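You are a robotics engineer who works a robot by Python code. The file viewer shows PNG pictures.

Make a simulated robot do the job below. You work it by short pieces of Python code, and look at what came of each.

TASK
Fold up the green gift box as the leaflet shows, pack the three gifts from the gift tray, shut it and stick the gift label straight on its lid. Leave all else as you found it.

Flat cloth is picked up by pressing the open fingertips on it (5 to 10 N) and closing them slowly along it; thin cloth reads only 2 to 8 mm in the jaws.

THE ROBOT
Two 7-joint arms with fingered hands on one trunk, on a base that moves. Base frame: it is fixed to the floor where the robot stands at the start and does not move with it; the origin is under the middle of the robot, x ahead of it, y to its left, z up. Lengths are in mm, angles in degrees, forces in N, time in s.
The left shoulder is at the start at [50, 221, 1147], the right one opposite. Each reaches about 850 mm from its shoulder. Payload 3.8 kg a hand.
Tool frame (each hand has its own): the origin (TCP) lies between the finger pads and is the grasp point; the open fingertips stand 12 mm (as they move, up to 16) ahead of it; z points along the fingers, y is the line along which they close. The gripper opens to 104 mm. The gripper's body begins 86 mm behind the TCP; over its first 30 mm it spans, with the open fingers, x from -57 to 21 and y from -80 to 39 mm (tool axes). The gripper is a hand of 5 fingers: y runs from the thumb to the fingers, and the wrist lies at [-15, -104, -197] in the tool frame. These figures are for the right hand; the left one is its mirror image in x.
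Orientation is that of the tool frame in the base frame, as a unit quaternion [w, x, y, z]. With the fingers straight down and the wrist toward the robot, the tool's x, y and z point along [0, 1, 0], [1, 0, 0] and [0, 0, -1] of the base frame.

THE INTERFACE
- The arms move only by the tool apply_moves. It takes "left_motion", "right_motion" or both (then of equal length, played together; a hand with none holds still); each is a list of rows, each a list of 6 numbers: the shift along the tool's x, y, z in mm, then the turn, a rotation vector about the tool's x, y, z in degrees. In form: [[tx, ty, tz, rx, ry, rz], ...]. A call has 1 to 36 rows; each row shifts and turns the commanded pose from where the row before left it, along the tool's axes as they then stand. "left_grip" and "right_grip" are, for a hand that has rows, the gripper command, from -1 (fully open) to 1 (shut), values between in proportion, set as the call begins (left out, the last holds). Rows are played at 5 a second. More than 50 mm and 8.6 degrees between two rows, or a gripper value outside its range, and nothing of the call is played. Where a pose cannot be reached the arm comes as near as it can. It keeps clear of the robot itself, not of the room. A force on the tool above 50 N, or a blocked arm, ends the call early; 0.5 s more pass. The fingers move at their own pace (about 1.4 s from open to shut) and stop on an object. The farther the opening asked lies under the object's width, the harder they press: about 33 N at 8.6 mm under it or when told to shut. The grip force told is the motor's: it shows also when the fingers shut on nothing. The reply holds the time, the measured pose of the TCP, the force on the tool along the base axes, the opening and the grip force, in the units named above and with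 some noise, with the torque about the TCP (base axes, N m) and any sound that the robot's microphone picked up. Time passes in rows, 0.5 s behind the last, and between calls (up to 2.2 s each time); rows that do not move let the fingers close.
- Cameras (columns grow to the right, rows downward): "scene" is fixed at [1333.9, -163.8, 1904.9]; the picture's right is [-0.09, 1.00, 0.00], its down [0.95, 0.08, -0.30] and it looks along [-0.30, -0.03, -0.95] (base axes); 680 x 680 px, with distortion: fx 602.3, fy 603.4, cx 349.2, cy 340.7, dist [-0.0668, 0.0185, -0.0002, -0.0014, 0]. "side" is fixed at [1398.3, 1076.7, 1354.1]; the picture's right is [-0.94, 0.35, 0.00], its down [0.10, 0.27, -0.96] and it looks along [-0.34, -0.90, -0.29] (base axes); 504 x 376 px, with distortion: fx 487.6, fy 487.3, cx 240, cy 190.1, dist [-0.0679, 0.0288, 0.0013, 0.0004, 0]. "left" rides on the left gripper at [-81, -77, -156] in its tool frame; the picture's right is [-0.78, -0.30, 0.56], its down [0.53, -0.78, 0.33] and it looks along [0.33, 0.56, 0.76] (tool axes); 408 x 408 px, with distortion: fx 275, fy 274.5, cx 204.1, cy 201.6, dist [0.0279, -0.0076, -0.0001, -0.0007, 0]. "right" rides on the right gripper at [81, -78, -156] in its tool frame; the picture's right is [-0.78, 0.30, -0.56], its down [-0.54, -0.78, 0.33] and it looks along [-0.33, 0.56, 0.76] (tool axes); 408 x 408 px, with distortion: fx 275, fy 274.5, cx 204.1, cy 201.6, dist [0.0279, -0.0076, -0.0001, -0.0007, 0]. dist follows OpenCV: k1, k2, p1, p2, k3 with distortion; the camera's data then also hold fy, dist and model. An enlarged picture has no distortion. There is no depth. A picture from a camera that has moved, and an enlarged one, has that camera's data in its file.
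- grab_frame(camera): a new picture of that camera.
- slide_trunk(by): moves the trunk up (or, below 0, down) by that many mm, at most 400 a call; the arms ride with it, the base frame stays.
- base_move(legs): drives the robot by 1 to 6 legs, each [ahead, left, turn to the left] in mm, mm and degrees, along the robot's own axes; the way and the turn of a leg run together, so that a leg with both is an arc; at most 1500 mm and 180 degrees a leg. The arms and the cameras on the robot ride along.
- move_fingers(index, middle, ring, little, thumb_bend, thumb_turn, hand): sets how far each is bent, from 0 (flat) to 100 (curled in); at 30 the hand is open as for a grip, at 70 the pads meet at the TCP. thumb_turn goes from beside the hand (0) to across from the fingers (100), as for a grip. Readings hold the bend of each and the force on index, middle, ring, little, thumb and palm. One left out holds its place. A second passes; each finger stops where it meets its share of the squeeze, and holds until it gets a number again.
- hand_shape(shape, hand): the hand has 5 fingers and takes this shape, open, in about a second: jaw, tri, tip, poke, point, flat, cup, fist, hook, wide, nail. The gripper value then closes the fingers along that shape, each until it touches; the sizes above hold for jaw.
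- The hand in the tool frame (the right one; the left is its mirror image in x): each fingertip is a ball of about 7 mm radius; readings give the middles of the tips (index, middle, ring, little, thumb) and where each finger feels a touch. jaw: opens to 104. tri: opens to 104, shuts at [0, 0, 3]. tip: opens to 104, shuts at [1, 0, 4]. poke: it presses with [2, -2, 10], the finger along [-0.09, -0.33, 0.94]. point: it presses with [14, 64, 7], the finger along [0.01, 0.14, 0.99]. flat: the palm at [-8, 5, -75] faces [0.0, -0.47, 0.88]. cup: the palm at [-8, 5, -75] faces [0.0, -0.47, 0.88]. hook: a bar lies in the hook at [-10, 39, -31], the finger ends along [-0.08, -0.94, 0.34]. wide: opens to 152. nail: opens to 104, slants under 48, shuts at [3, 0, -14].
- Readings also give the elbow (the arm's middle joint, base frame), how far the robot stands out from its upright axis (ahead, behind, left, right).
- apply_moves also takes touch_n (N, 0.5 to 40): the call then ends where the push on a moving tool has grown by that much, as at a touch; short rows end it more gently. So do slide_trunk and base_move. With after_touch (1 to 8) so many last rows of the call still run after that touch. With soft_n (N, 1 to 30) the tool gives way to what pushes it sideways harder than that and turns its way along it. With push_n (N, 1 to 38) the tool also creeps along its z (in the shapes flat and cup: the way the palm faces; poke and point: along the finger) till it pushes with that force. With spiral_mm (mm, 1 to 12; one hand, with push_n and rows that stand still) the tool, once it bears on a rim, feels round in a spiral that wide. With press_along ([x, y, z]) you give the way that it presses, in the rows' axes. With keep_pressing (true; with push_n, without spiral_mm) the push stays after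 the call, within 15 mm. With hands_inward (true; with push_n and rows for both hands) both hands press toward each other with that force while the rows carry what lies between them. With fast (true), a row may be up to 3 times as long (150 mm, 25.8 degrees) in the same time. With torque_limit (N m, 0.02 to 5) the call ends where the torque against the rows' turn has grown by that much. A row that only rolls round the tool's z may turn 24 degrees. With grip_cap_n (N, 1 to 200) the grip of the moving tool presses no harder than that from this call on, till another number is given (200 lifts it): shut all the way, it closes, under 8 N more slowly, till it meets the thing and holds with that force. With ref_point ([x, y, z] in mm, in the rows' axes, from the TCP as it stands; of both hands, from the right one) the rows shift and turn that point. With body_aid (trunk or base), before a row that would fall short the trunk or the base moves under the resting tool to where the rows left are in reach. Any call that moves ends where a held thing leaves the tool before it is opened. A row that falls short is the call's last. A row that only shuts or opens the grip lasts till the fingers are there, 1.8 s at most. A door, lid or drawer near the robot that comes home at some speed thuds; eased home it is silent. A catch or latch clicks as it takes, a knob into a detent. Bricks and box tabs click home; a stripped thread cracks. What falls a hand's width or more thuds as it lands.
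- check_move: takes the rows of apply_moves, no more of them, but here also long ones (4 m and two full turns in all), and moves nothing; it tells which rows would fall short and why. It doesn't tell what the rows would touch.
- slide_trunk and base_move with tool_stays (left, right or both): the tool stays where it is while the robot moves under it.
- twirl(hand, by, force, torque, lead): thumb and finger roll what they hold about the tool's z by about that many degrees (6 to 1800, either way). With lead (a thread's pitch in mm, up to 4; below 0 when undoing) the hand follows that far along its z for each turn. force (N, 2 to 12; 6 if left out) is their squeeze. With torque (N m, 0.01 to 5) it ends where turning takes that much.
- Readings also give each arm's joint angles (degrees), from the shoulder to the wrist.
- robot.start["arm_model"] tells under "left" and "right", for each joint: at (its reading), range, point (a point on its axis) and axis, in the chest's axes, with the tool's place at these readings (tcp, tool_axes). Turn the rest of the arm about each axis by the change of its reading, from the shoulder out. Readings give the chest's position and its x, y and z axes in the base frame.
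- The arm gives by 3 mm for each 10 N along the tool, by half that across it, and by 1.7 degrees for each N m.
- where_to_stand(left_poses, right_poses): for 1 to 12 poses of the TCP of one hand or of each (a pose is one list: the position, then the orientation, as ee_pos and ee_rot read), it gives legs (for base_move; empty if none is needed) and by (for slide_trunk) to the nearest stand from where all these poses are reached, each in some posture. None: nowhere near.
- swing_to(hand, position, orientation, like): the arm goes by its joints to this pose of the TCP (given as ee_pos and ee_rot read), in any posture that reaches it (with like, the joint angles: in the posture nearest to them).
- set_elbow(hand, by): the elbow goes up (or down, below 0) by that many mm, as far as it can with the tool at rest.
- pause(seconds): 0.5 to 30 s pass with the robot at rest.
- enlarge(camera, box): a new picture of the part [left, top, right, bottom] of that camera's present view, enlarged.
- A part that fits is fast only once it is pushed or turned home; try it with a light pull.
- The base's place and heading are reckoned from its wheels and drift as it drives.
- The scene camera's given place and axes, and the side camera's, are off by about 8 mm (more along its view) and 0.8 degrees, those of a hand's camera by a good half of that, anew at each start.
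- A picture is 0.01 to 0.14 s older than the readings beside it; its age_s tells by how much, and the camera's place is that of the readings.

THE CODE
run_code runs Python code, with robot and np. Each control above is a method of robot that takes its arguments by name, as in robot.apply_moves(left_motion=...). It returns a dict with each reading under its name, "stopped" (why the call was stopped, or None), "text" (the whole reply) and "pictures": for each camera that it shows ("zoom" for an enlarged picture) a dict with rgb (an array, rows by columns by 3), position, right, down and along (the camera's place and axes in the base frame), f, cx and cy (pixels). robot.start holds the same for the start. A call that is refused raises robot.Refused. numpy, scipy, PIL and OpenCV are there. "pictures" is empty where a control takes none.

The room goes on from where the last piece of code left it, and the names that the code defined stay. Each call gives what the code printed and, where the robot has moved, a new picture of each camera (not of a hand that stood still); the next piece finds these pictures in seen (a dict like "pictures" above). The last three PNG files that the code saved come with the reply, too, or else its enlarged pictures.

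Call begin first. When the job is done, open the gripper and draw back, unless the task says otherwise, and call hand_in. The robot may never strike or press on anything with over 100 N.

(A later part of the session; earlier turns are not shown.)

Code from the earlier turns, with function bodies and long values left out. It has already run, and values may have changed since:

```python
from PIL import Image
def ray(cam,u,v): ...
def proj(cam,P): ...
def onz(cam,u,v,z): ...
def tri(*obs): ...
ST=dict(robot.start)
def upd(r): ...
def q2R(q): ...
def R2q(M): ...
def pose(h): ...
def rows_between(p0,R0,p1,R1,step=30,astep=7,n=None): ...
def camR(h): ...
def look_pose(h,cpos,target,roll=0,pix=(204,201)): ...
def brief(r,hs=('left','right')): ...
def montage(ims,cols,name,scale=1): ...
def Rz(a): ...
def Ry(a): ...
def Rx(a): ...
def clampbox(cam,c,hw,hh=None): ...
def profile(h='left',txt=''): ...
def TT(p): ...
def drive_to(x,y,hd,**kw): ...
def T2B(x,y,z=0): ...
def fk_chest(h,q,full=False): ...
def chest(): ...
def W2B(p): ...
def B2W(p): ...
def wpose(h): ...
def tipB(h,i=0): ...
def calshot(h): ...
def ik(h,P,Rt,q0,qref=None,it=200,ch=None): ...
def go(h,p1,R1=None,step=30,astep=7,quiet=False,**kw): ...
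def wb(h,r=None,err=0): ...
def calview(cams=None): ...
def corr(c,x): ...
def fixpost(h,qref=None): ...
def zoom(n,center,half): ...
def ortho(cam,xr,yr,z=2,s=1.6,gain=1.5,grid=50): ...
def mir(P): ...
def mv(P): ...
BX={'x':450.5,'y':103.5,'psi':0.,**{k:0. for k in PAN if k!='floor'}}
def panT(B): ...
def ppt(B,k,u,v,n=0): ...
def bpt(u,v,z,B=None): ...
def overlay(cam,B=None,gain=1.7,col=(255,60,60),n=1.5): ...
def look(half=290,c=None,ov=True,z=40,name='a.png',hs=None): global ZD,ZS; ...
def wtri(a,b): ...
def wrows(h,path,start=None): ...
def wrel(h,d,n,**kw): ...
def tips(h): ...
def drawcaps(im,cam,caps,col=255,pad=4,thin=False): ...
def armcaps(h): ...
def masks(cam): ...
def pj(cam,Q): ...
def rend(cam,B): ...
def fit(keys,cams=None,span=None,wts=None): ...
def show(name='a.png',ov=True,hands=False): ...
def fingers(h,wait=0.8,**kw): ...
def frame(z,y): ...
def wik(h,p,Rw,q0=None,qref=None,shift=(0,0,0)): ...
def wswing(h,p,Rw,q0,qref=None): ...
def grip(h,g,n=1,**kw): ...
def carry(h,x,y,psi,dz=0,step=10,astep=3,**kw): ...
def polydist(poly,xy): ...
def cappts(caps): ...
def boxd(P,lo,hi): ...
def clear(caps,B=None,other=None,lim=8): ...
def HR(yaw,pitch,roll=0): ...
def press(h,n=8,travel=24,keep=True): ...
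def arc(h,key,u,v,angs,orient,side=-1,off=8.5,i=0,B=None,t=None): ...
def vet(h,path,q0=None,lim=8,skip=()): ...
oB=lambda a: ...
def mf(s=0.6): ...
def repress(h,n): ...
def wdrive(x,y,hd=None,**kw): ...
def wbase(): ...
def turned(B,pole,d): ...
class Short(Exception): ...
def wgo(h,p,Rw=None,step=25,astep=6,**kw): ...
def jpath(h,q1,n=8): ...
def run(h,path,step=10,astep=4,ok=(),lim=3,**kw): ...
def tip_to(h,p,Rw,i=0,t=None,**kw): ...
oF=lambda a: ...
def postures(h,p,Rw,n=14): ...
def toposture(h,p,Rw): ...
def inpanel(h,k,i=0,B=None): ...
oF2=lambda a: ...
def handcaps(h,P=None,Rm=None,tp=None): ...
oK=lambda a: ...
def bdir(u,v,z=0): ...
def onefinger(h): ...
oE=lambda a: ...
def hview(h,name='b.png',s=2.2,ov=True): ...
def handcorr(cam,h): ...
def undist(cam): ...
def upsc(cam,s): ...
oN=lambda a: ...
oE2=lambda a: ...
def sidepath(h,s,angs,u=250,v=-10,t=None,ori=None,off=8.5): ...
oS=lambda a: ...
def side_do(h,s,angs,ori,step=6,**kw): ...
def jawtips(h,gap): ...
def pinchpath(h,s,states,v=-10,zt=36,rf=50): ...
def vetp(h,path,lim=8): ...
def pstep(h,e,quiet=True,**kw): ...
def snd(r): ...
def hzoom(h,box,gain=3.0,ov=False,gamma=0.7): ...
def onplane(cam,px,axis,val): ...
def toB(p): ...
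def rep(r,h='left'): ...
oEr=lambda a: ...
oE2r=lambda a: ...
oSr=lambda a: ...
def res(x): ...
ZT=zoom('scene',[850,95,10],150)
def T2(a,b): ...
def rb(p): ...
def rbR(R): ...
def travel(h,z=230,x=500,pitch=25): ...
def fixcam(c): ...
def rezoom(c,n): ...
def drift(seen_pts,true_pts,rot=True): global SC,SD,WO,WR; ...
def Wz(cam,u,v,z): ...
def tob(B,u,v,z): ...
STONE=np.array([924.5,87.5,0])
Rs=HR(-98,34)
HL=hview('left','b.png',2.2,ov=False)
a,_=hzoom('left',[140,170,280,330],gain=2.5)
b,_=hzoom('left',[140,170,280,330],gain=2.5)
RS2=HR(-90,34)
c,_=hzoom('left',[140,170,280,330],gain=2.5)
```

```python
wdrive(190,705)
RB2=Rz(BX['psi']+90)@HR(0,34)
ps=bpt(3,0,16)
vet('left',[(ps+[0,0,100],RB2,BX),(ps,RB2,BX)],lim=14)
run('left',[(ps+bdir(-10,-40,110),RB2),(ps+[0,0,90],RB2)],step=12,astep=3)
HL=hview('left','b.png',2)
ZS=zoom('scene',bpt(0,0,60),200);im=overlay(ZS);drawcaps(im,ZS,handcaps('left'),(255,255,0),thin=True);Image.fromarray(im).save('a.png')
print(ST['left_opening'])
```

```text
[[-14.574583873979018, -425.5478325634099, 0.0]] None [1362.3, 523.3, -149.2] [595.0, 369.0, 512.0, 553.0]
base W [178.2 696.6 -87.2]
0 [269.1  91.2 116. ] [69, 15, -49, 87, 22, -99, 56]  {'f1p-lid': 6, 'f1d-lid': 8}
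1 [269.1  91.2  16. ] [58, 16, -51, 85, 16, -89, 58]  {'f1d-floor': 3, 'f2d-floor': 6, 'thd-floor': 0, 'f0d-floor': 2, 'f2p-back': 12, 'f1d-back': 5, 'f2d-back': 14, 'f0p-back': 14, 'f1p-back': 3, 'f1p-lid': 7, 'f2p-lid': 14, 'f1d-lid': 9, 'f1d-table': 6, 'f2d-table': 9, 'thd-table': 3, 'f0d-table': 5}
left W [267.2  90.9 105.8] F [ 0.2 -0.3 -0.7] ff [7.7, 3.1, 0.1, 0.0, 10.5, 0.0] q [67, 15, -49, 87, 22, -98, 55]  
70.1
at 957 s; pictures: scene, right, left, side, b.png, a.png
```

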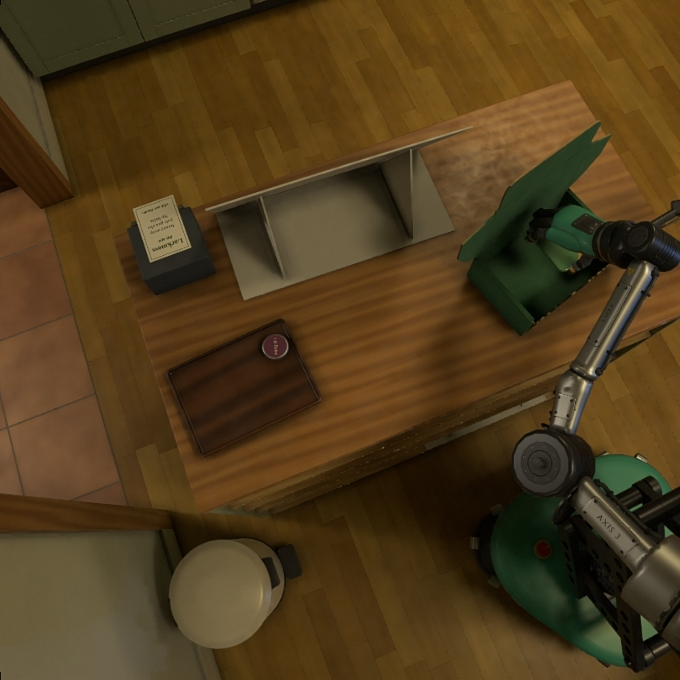

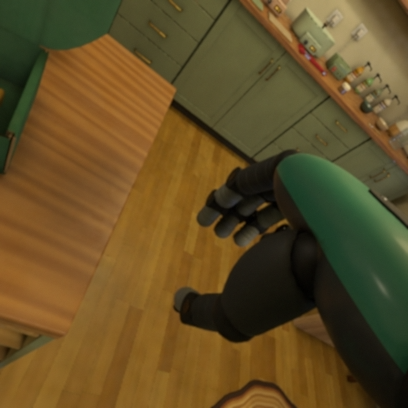

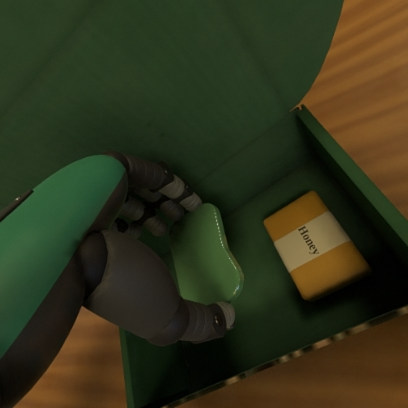

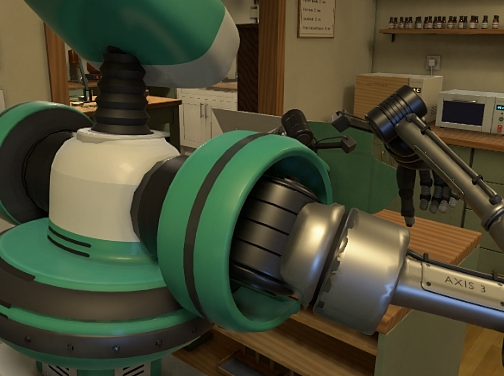

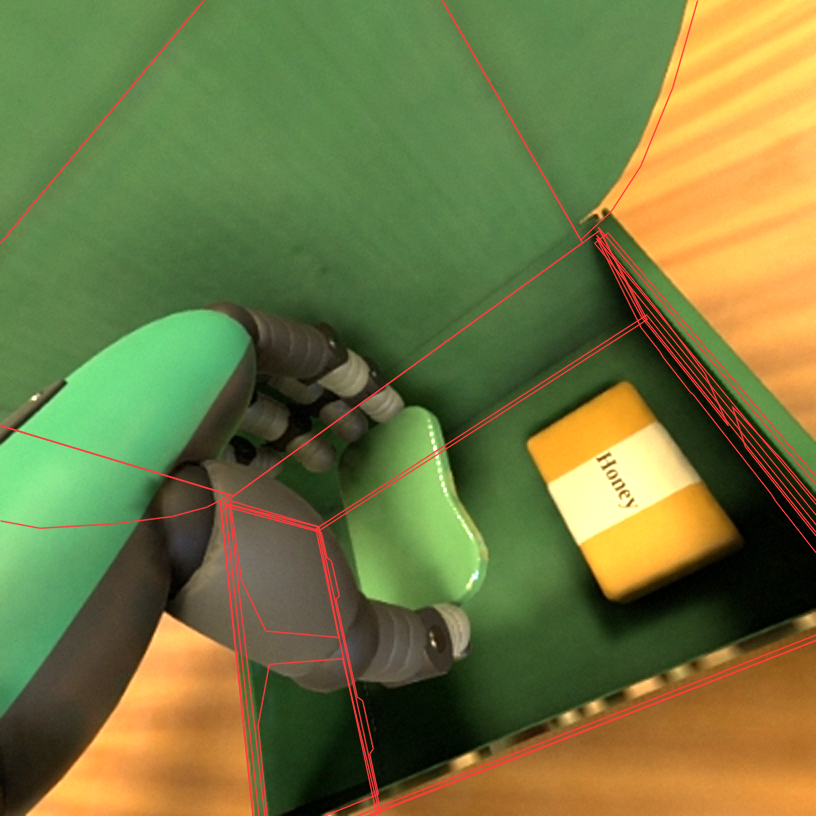

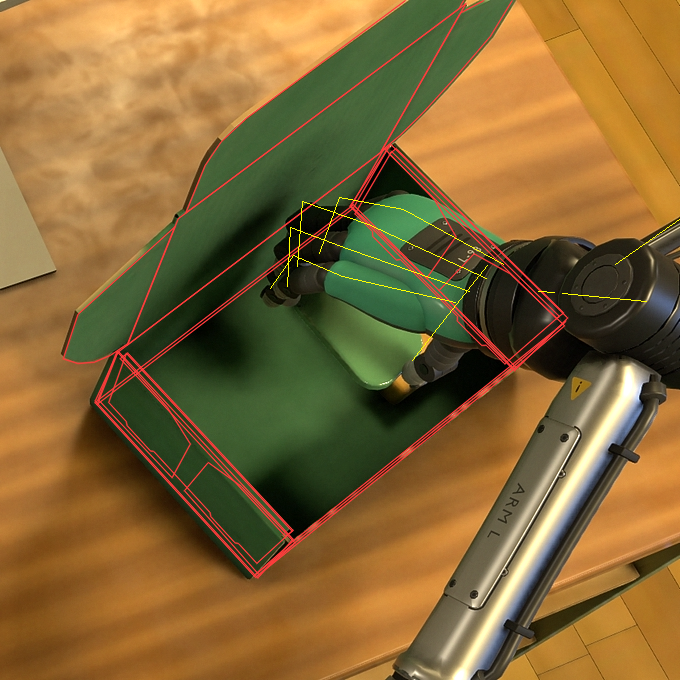

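```python
sc_=[toB(Wz(HL,*q,26)) for q in((529,440),(613,598),(626,383))];print(sc_)
print('stone',[toB(Wz(HL,*q,wpose('left')[0][2]-2)) for q in((434,425),(478,560),(345,470))])
ul=min(sc_[0][0],sc_[1][0])-33
run('left',[(bpt(ul,5,32),RB2)],step=7,ok='*',touch_n=3)
r=wrel('left',[0,0,-20],12,touch_n=1.5)
mf();print(toB(wpose('left')[0]))
r=grip('left',1-84/52,2)
r=wrel('left',[0,0,30],5,touch_n=3);r=wrel('left',bdir(0,-6,80),6)
HL=hview('left','b.png',2)
```

```text
[array([38.4, 37.5, 26. ]), array([ 39.1, -39.4,  26. ]), array([88.3, 36.6, 26. ])]
stone [array([ 27.7,  22.6, 103.8]), array([ 24.5, -27.7, 103.8]), array([-13.8,  28.2, 103.8])]
left W [268.5  86.2  32.9] F [-0.4  0.9 -1.2] ff [7.4, 2.7, 0.0, 0.0, 10.1, 0.0] q [61, 16, -52, 85, 18, -90, 58]  
left W [270.8  84.3  14.4] F [-0.4 -0.3 -0.4] ff [7.5, 2.8, 0.1, 0.1, 10.3, 0.1] q [60, 16, -52, 83, 17, -88, 58] STOP stopped in row 12 (left hand): the force on the tool changed by as much as was asked; the commanded pose now lies on the row's line, as far along as the tool got 
   mean F: L [-0.02, -0.31, -0.36] [7.6, 2.8, 0.1, 0.0, 10.4, 0.0]  R [0.04, 0.24, 0.04] [0.0, 0.0, 0.0, 0.1, 0.0, 0.0]
[ 3.2  7.  14.5]
left W [270.1  85.   14.5] F [-0.3 -0.6 -0.5] ff [0.0, 0.0, 0.0, 0.0, 0.1, 0.1] q [59, 16, -52, 84, 17, -88, 58]  
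   open 83.9 force 0.1
left W [270.6  85.1  45.4] F [ 0.7  0.5 -0.4] ff [0.0, 0.0, 0.1, 0.0, 0.0, 0.0] q [62, 15, -50, 85, 18, -91, 57]  
left W [267.   89.6 124.3] F [-0.7  0.7  0. ] ff [0.1, 0.0, 0.0, 0.1, 0.0, 0.0] q [68, 13, -47, 87, 21, -100, 54]
at 969 s; pictures: scene, left, side, b.png
```

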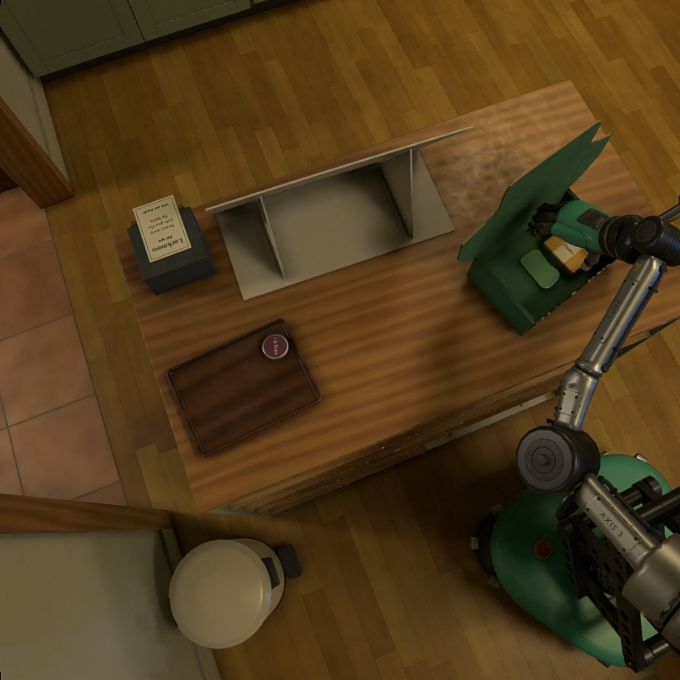

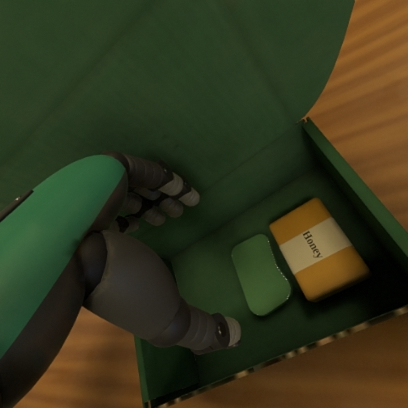

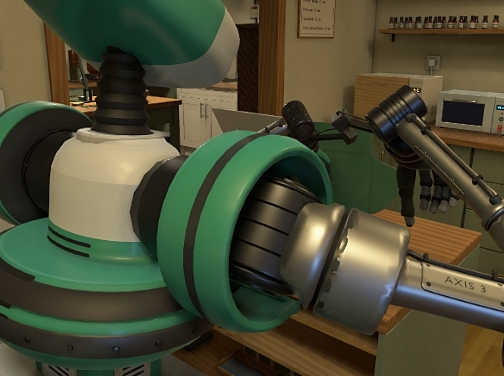

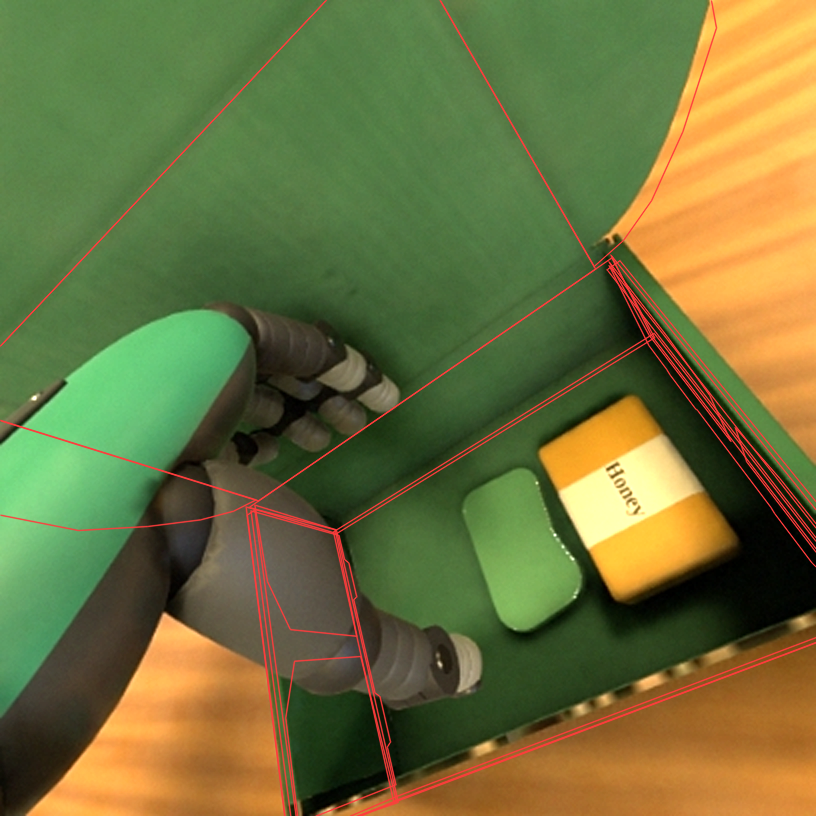

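```python
run('left',[(wpose('left')[0]+bdir(0,-60,40),None),(rb([430,200,200]),rbR(HR(-15,30)))],step=20,astep=5)
r=upd(robot.set_elbow(hand='left',by=-110));print(B2W(ST['left_elbow']),ST['stands out'])
wdrive(575,695,-75)
print(B2W(ST['left_elbow']),wpose('left')[0],wpose('right')[0])
upd(robot.hand_shape(shape='jaw',hand='right'));grip('right',1-58/52,grip_cap_n=14)
TIN=np.array([780.3,49.5,0]);Rt=HR(-48,34)
wgo('right',TIN+Rt@[2.5,0,0]+[0,0,80],Rt,step=20)
print(B2W(ST['right_elbow']),tips('right'))
HR_=hview('right','b.png',2.2,ov=False)
Image.fromarray(np.hstack([ortho(c,(720,900),(-70,130),z=20,s=3.6,gain=2.0,grid=20) for c in (HR_,fixcam(ZT))])).save('a.png')
```

```text
left W [399.3 279.3 199.6] F [-0.2  0.  -0.7] ff [0.1, 0.0, 0.0, 0.1, 0.0, 0.0] q [50, 61, -20, 136, 65, -93, 39]  
[573.7 509.  108.7] [514.0, 369.0, 457.0, 554.0]
[[20.692602774544834, 396.0397585309708, 0.0], [0.0, 0.0, 12.243357608381075]] None [1554.9, 164.8, -136.7] [514.0, 379.0, 458.0, 555.0]
base W [585.2 698.1 -74.7]
[1009.4  597.7  110.8] [888.5 335.1 200.1] [488.8 196.6 202.3]
right W [488.3 196.7 203.4] F [-0.2  0.3  0. ] ff [0.0, 0.1, 0.0, 0.0, 0.0, 0.0] q [60, 64, -33, 136, 52, -96, 58]  
   open 57.0 force 0.2
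right W [782.1  50.9  76.9] F [ 0.1 -0.9  0. ] ff [0.0, 0.0, 0.0, 0.0, 0.0, 0.0] q [77, 7, -55, 58, 46, -68, 14]  
[448.8 322.8 211.3] [[810.8  27.3  73.5]
 [798.   16.5  73.2]
 [786.3   6.4  77.2]
 [777.3  -5.6  89.3]
 [757.3  78.7  73.5]]
at 984 s; pictures: scene, right, left, side, b.png, a.png
```

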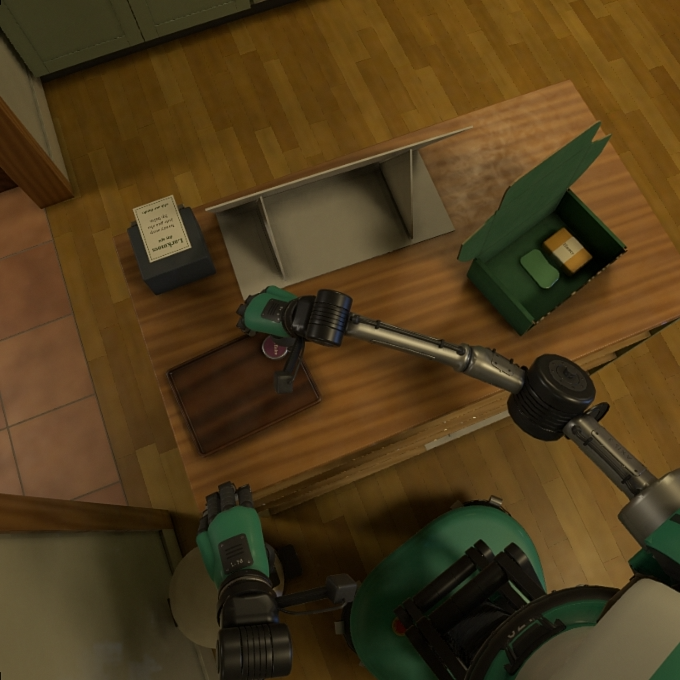

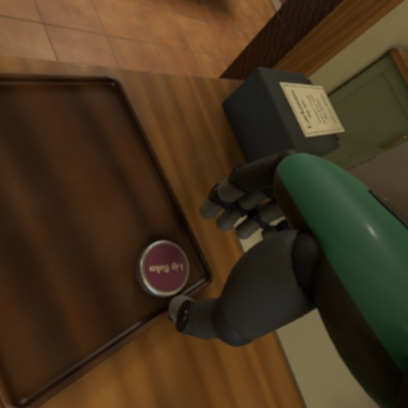

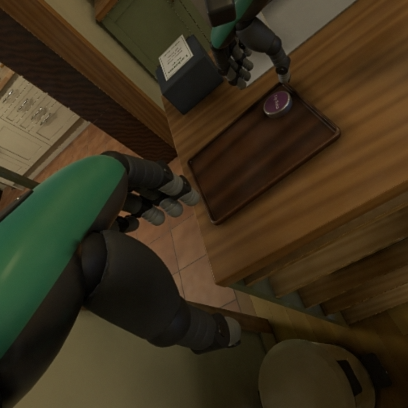

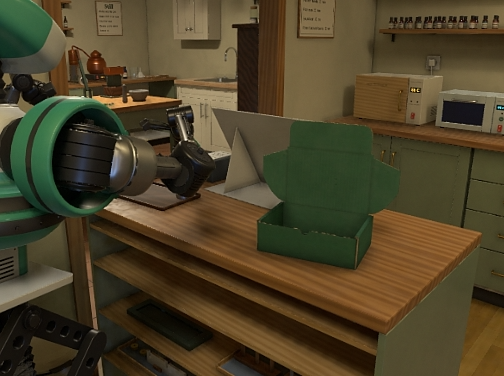

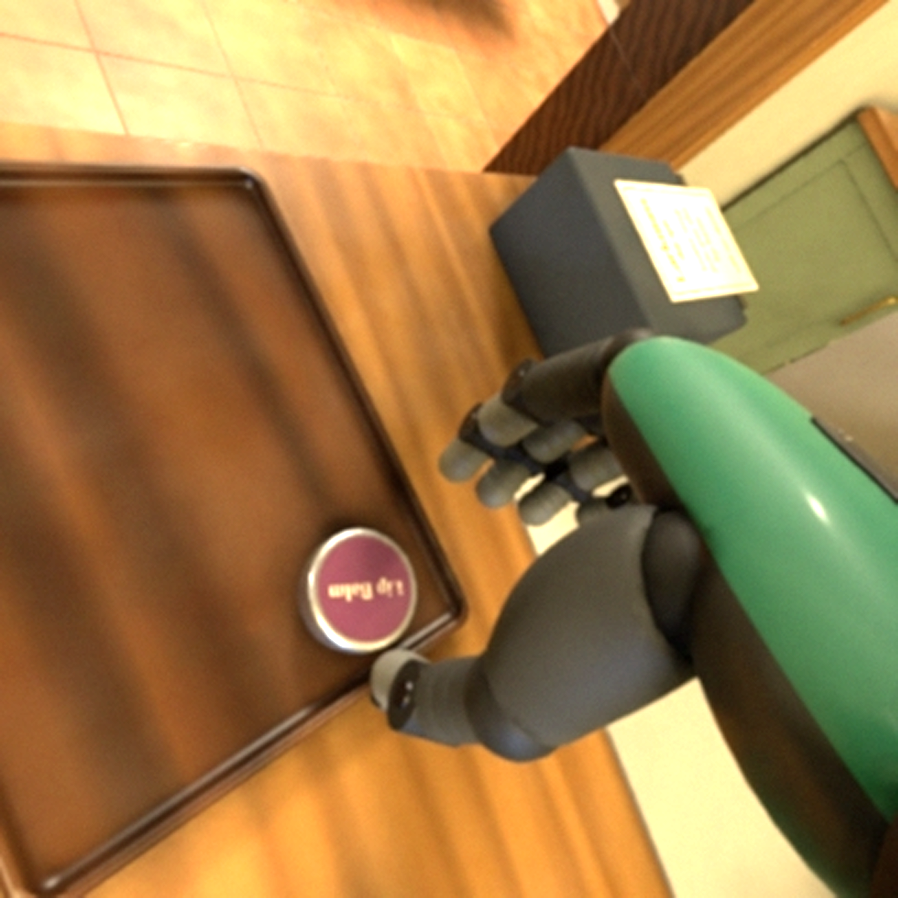

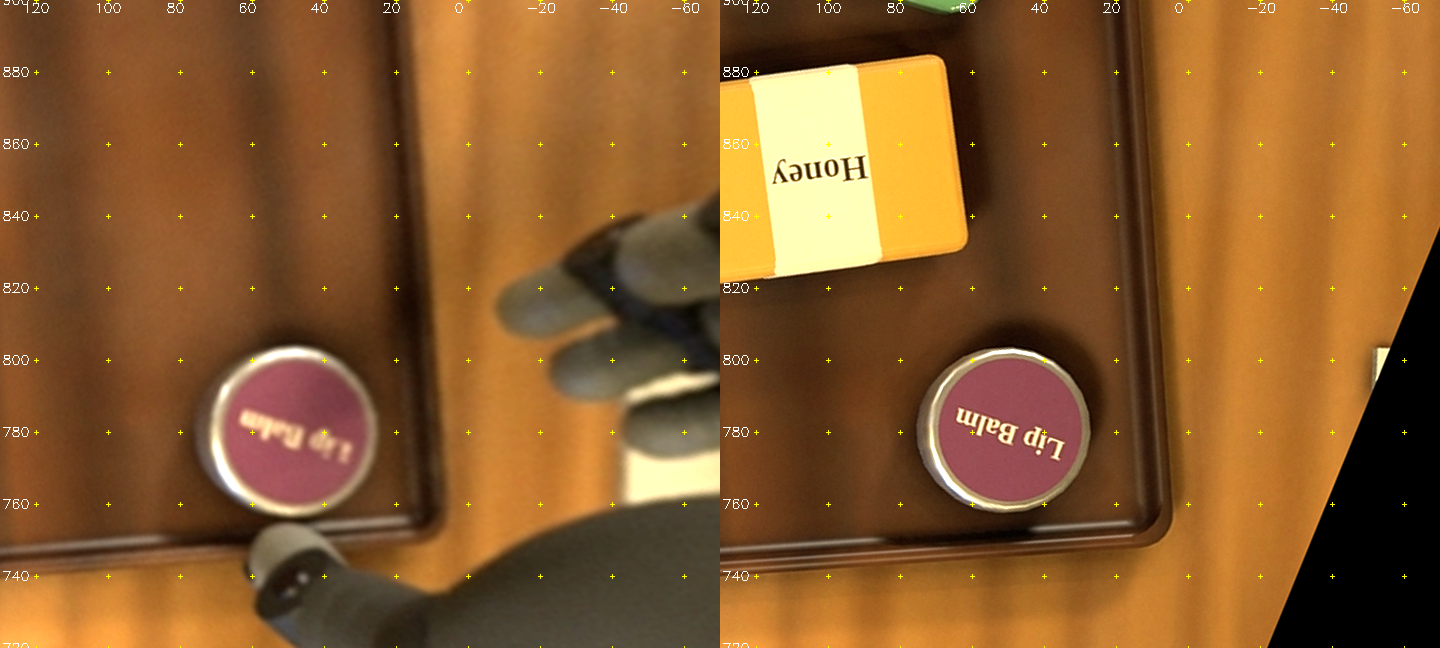

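```python
grip('right',1-54/52)
wgo('right',TIN+Rt@[2,0,0]+[0,0,32],Rt,step=10)
r=wrel('right',[0,0,-13],8,touch_n=2);print(tips('right'))
grip('right',1-46/52,1,grip_cap_n=12);r=grip('right',1-34/52,3,grip_cap_n=12);print(tips('right'));Z_TIN=wpose('right')[0][2]
r=wrel('right',[0,0,24],5);mf()
HR_=hview('right','b.png',2.2,ov=False)
```

```text
right W [781.7  51.2  76.6] F [ 0.7 -0.2  0.9] ff [0.1, 0.0, 0.0, 0.0, 0.0, 0.0] q [77, 7, -55, 58, 46, -68, 14]  
   open 52.3 force 0.1
right W [782.   52.   34.7] F [ 0.1 -0.4  0.3] ff [0.0, 0.1, 0.0, 0.0, 0.0, 0.0] q [74, 7, -58, 56, 46, -63, 15]  
right W [783.2  52.6  22.7] F [0.1 0.6 0. ] ff [0.0, 0.1, 0.1, 0.0, 0.0, 0.0] q [73, 7, -58, 56, 45, -61, 14]  
[[809.8  31.3  20.2]
 [797.6  20.2  19.1]
 [786.9   7.8  22.5]
 [776.1  -3.   35.6]
 [759.4  79.3  19.2]]
right W [783.2  52.6  22.7] F [ 1.  -0.1  0.1] ff [0.1, 0.0, 0.1, 0.1, 0.0, 0.0] q [73, 7, -58, 56, 45, -61, 14]  
   open 46.0 force 0.1
right W [783.2  52.6  22.6] F [-0.6  0.2  0.8] ff [5.0, 5.4, 0.0, 0.1, 10.0, 0.0] q [73, 7, -58, 56, 45, -61, 14]  
   open 37.8 force 11.7
[[805.7  36.6  18.9]
 [793.6  24.8  18.8]
 [776.5  18.3  20.8]
 [767.4   6.5  35. ]
 [765.8  73.2  19.5]]
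right W [782.5  50.9  45.1] F [-0.9  0.8  0.1] ff [5.0, 5.3, 0.0, 0.1, 10.1, 0.1] q [74, 7, -57, 57, 46, -64, 15]  
   mean F: L [0.44, 0.0, -0.33] [0.0, 0.0, 0.0, 0.0, 0.0, 0.0]  R [-0.08, -0.28, -0.36] [4.9, 5.3, 0.0, 0.0, 9.9, 0.0]
at 993 s; pictures: scene, right, side, b.png
```

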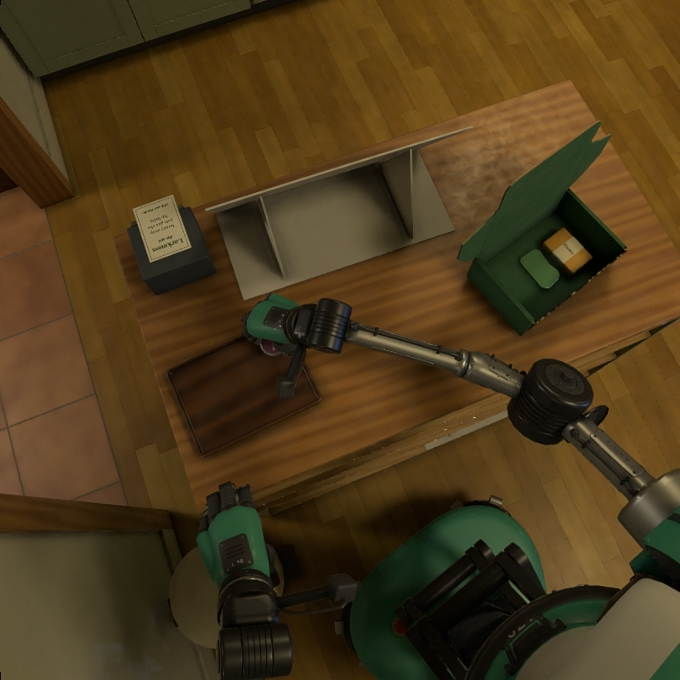

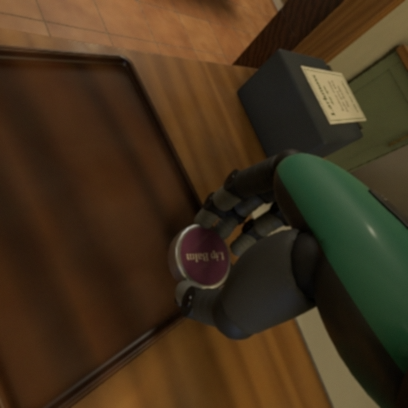

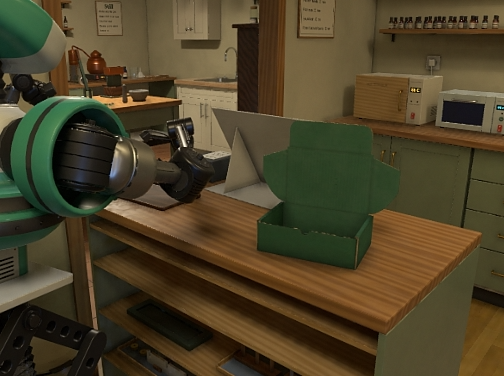

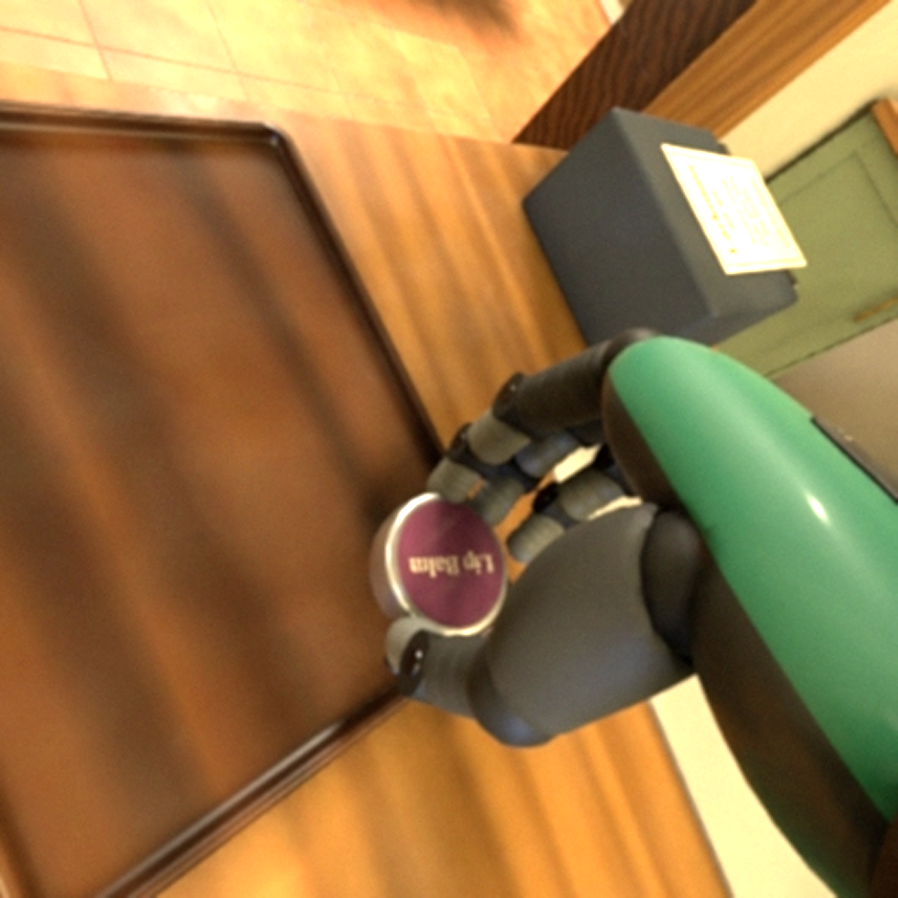

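```python
r=wrel('right',[0,0,-23.5],10,touch_n=1.5)
grip('right',1-52/52,2)
p,Rm=wpose('right');r=wrel('right',[0,0,19.0-p[2]-1],4,touch_n=2);print(tips('right'))
grip('right',1-46/52,1,grip_cap_n=12);r=grip('right',1-34/52,3,grip_cap_n=12);print(tips('right'));Z_TIN=wpose('right')[0][2]
r=wrel('right',[0,0,24],5);mf()
HR_=hview('right','b.png',2.2,ov=False)
```

```text
right W [784.9  50.9  23. ] F [-0.4 -0.5 -0.5] ff [5.4, 5.0, 0.0, 0.1, 10.1, 0.0] q [73, 6, -57, 55, 45, -61, 14]  
right W [784.8  50.7  23.2] F [ 1.1 -0.   0.3] ff [0.1, 0.0, 0.0, 0.1, 0.0, 0.0] q [73, 6, -57, 55, 45, -61, 14]  
   open 50.8 force 0.1
right W [783.6  51.   18.8] F [ 0.5 -0.1 -0.5] ff [0.1, 0.1, 0.1, 0.0, 0.0, 0.1] q [72, 6, -58, 55, 45, -61, 14] STOP stopped in row 4 (right hand): the force on the tool changed by as much as was asked; the commanded pose now lies on the row's line, as far along as the tool got 
[[810.6  29.9  15.5]
 [798.4  19.5  16.2]
 [785.3   8.9  20.2]
 [774.4  -3.1  31.2]
 [761.1  76.5  15.9]]
right W [783.8  51.   18.6] F [-0.  -1.1 -1.1] ff [0.0, 0.1, 0.1, 0.0, 0.0, 0.0] q [72, 6, -58, 55, 45, -61, 14]  
   open 46.4 force 0.1
right W [783.9  51.   18.8] F [-0.9  0.4  0.4] ff [5.9, 4.7, 0.0, 0.0, 10.6, 0.0] q [72, 6, -58, 55, 45, -61, 14]  
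   open 36.8 force 12.1
[[805.3  35.6  15.7]
 [793.4  22.7  15.3]
 [777.6  18.1  19.3]
 [767.    5.3  31.5]
 [765.5  71.2  15.7]]
right W [784.   50.8  45.1] F [ 0.4 -0.1 -0.4] ff [5.6, 4.6, 0.1, 0.0, 10.1, 0.1] q [74, 7, -56, 56, 45, -64, 14]  
   mean F: L [-0.18, 0.12, 0.09] [0.0, 0.1, 0.0, 0.1, 0.0, 0.0]  R [-0.2, 0.04, 0.15] [5.7, 5.0, 0.0, 0.1, 10.7, 0.0]
at 1002 s; pictures: scene, side, b.png
```

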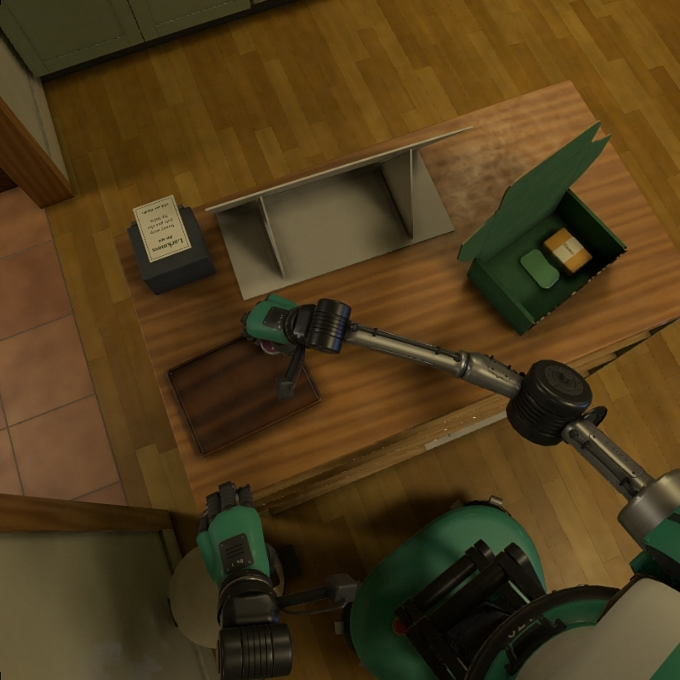

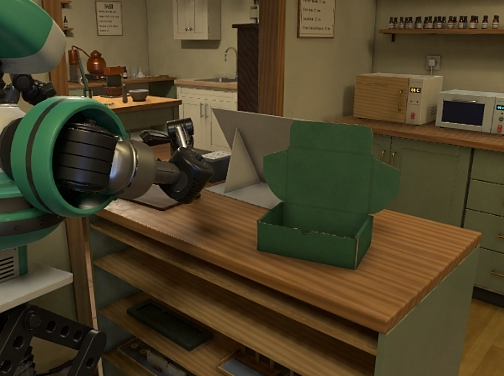

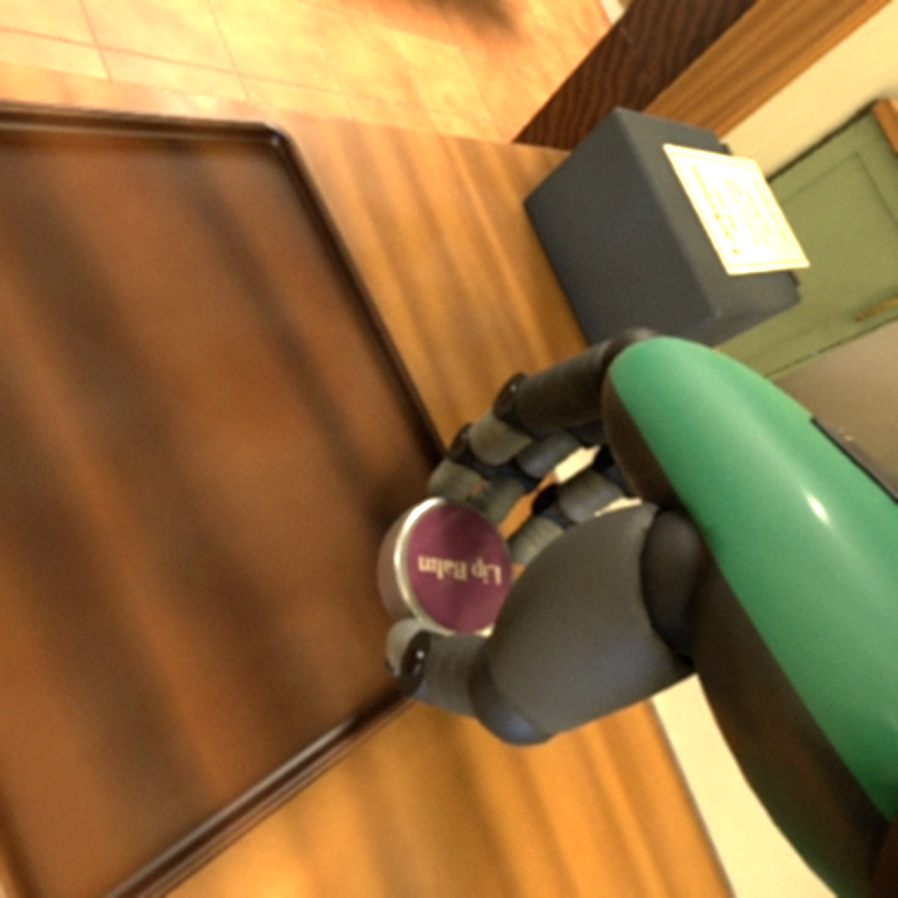

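```python
RB3=Rz(BX['psi']+90)@HR(0,34);ps=bpt(-58,6,17)
path=[([700,140,120],HR(-58,34),BX),(ps+bdir(-10,-70,105),RB3,BX),(ps+[0,0,95],RB3,BX)]
vet('right',path+[(ps,RB3,BX)],lim=14)
run('right',path,step=16,astep=4)
print(B2W(ST['right_elbow']),ST['right_opening'])
HR_=hview('right','b.png',2)
ZS=zoom('scene',bpt(0,0,60),200);im=overlay(ZS);drawcaps(im,ZS,handcaps('right'),(255,255,0),thin=True);Image.fromarray(im).save('a.png')
```

```text
0 [700, 140, 120] [65, 23, -48, 99, 39, -89, 35]  {}
1 [319.7 172.3 122. ] [55, 105, -49, 124, 81, -50, 29]  {}
2 [329.4 102.2 112. ] [43, 87, -32, 110, 74, -60, 24]  {'f1p-lid': 5, 'f1d-lid': 7}
3 [329.4 102.2  17. ] [34, 84, -38, 108, 65, -47, 28]  {'f1d-floor': 3, 'f2d-floor': 7, 'thd-floor': 2, 'f0d-floor': 3, 'f2p-back': 11, 'f1d-back': 4, 'f2d-back': 13, 'f0p-back': 12, 'f1p-back': 2, 'f1p-lid': 11, 'f1d-lid': 13, 'f1d-table': 6, 'f2d-table': 10, 'thd-table': 5, 'f0d-table': 6}
right W [329.7 102.4 113.6] F [ 0.  -0.1 -0.6] ff [5.8, 4.8, 0.1, 0.1, 10.4, 0.0] q [40, 86, -29, 109, 74, -60, 24]  
[113.1 480.8 279. ] 38.1
at 1011 s; pictures: scene, right, side, b.png, a.png
```

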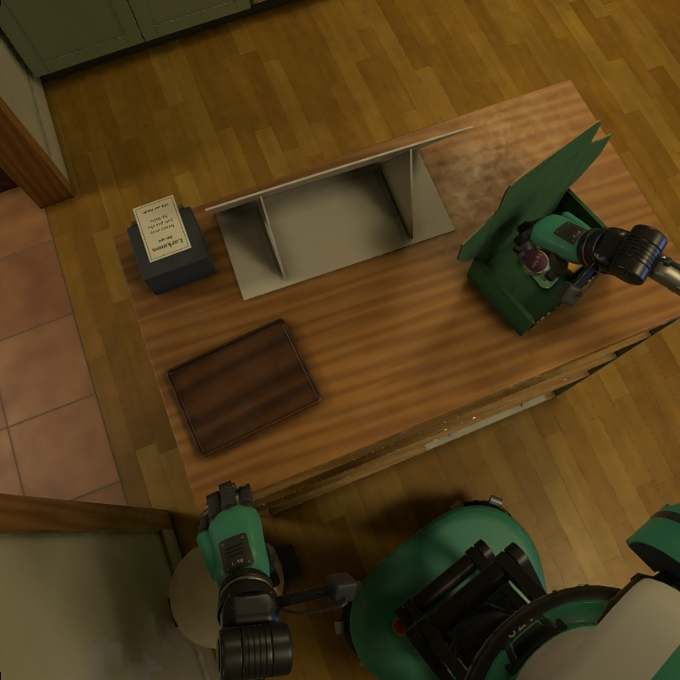

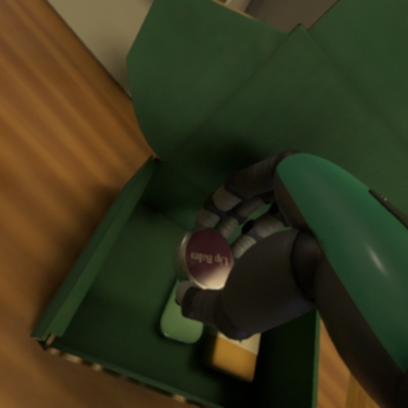

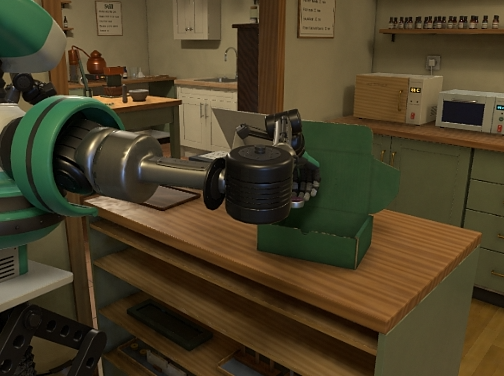

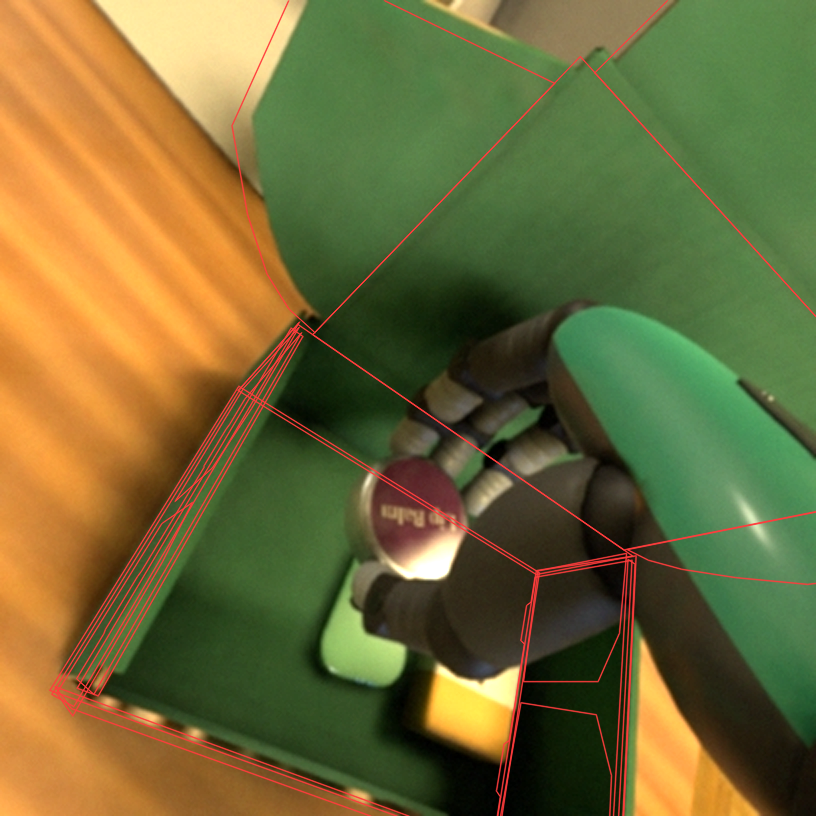

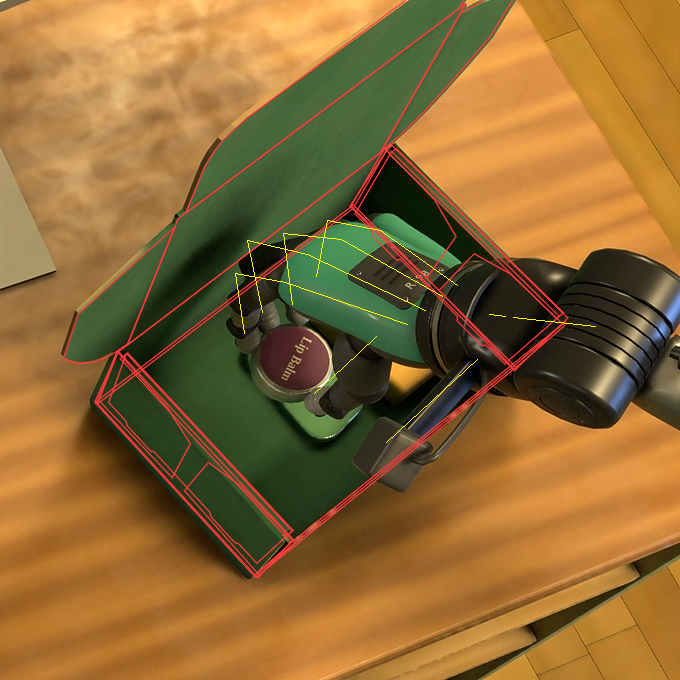

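```python
run('right',[(bpt(-55,9,34),RB3)],step=7,ok='*',touch_n=3)
r=wrel('right',[0,0,-20],12,touch_n=1.5)
mf();print(toB(wpose('right')[0]))
r=grip('right',1-56/52,2)
r=wrel('right',[0,0,30],5,touch_n=3);r=wrel('right',bdir(0,-10,80),6)
run('right',[(bpt(60,-110,200),Rz(BX['psi']+90)@HR(10,35))],step=20)
HR_=hview('right','b.png',2)
ZS=zoom('scene',bpt(0,0,60),200);fit(['x','y','psi'],cams=[ZS]);im=overlay(ZS);Image.fromarray(im).save('a.png')
```

```text
right W [325.9  97.2  34.1] F [-0.1  0.   0.1] ff [5.7, 4.9, 0.0, 0.0, 10.5, 0.0] q [34, 84, -34, 107, 68, -50, 25]  
right W [325.7  96.8  17.2] F [-0.8  0.1 -0.1] ff [5.8, 4.8, 0.0, 0.0, 10.7, 0.0] q [32, 83, -35, 106, 66, -48, 26] STOP stopped in row 12 (right hand): the force on the tool changed by as much as was asked; the commanded pose now lies on the row's line, as far along as the tool got 
   mean F: L [-0.19, 0.07, -0.18] [0.1, 0.0, 0.1, 0.1, 0.0, 0.1]  R [0.09, 0.13, -0.01] [6.1, 4.8, 0.1, 0.1, 10.8, 0.0]
[-53.   10.3  17.3]
right W [325.8  96.7  17.4] F [ 0.6 -0.1  0.2] ff [0.1, 0.1, 0.1, 0.1, 0.0, 0.0] q [32, 83, -35, 106, 66, -48, 26]  
   open 55.8 force 0.1
right W [327.1  95.9  46.5] F [ 0.1 -0.2 -0.3] ff [0.0, 0.0, 0.1, 0.0, 0.0, 0.0] q [34, 84, -33, 107, 68, -52, 25]  
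right W [323.4 106.8 126.5] F [-1.3 -0.   0. ] ff [0.0, 0.0, 0.0, 0.0, 0.0, 0.1] q [40, 88, -27, 110, 77, -61, 23]  
right W [184.9 180.2 201.2] F [-0.2  1.  -0.2] ff [0.1, 0.0, 0.0, 0.0, 0.0, 0.1] q [56, 117, -47, 103, 120, -56, -21]  
{'x': 272.5, 'y': 92.0, 'psi': -164.4}
at 1025 s; pictures: scene, right, side, b.png, a.png
```

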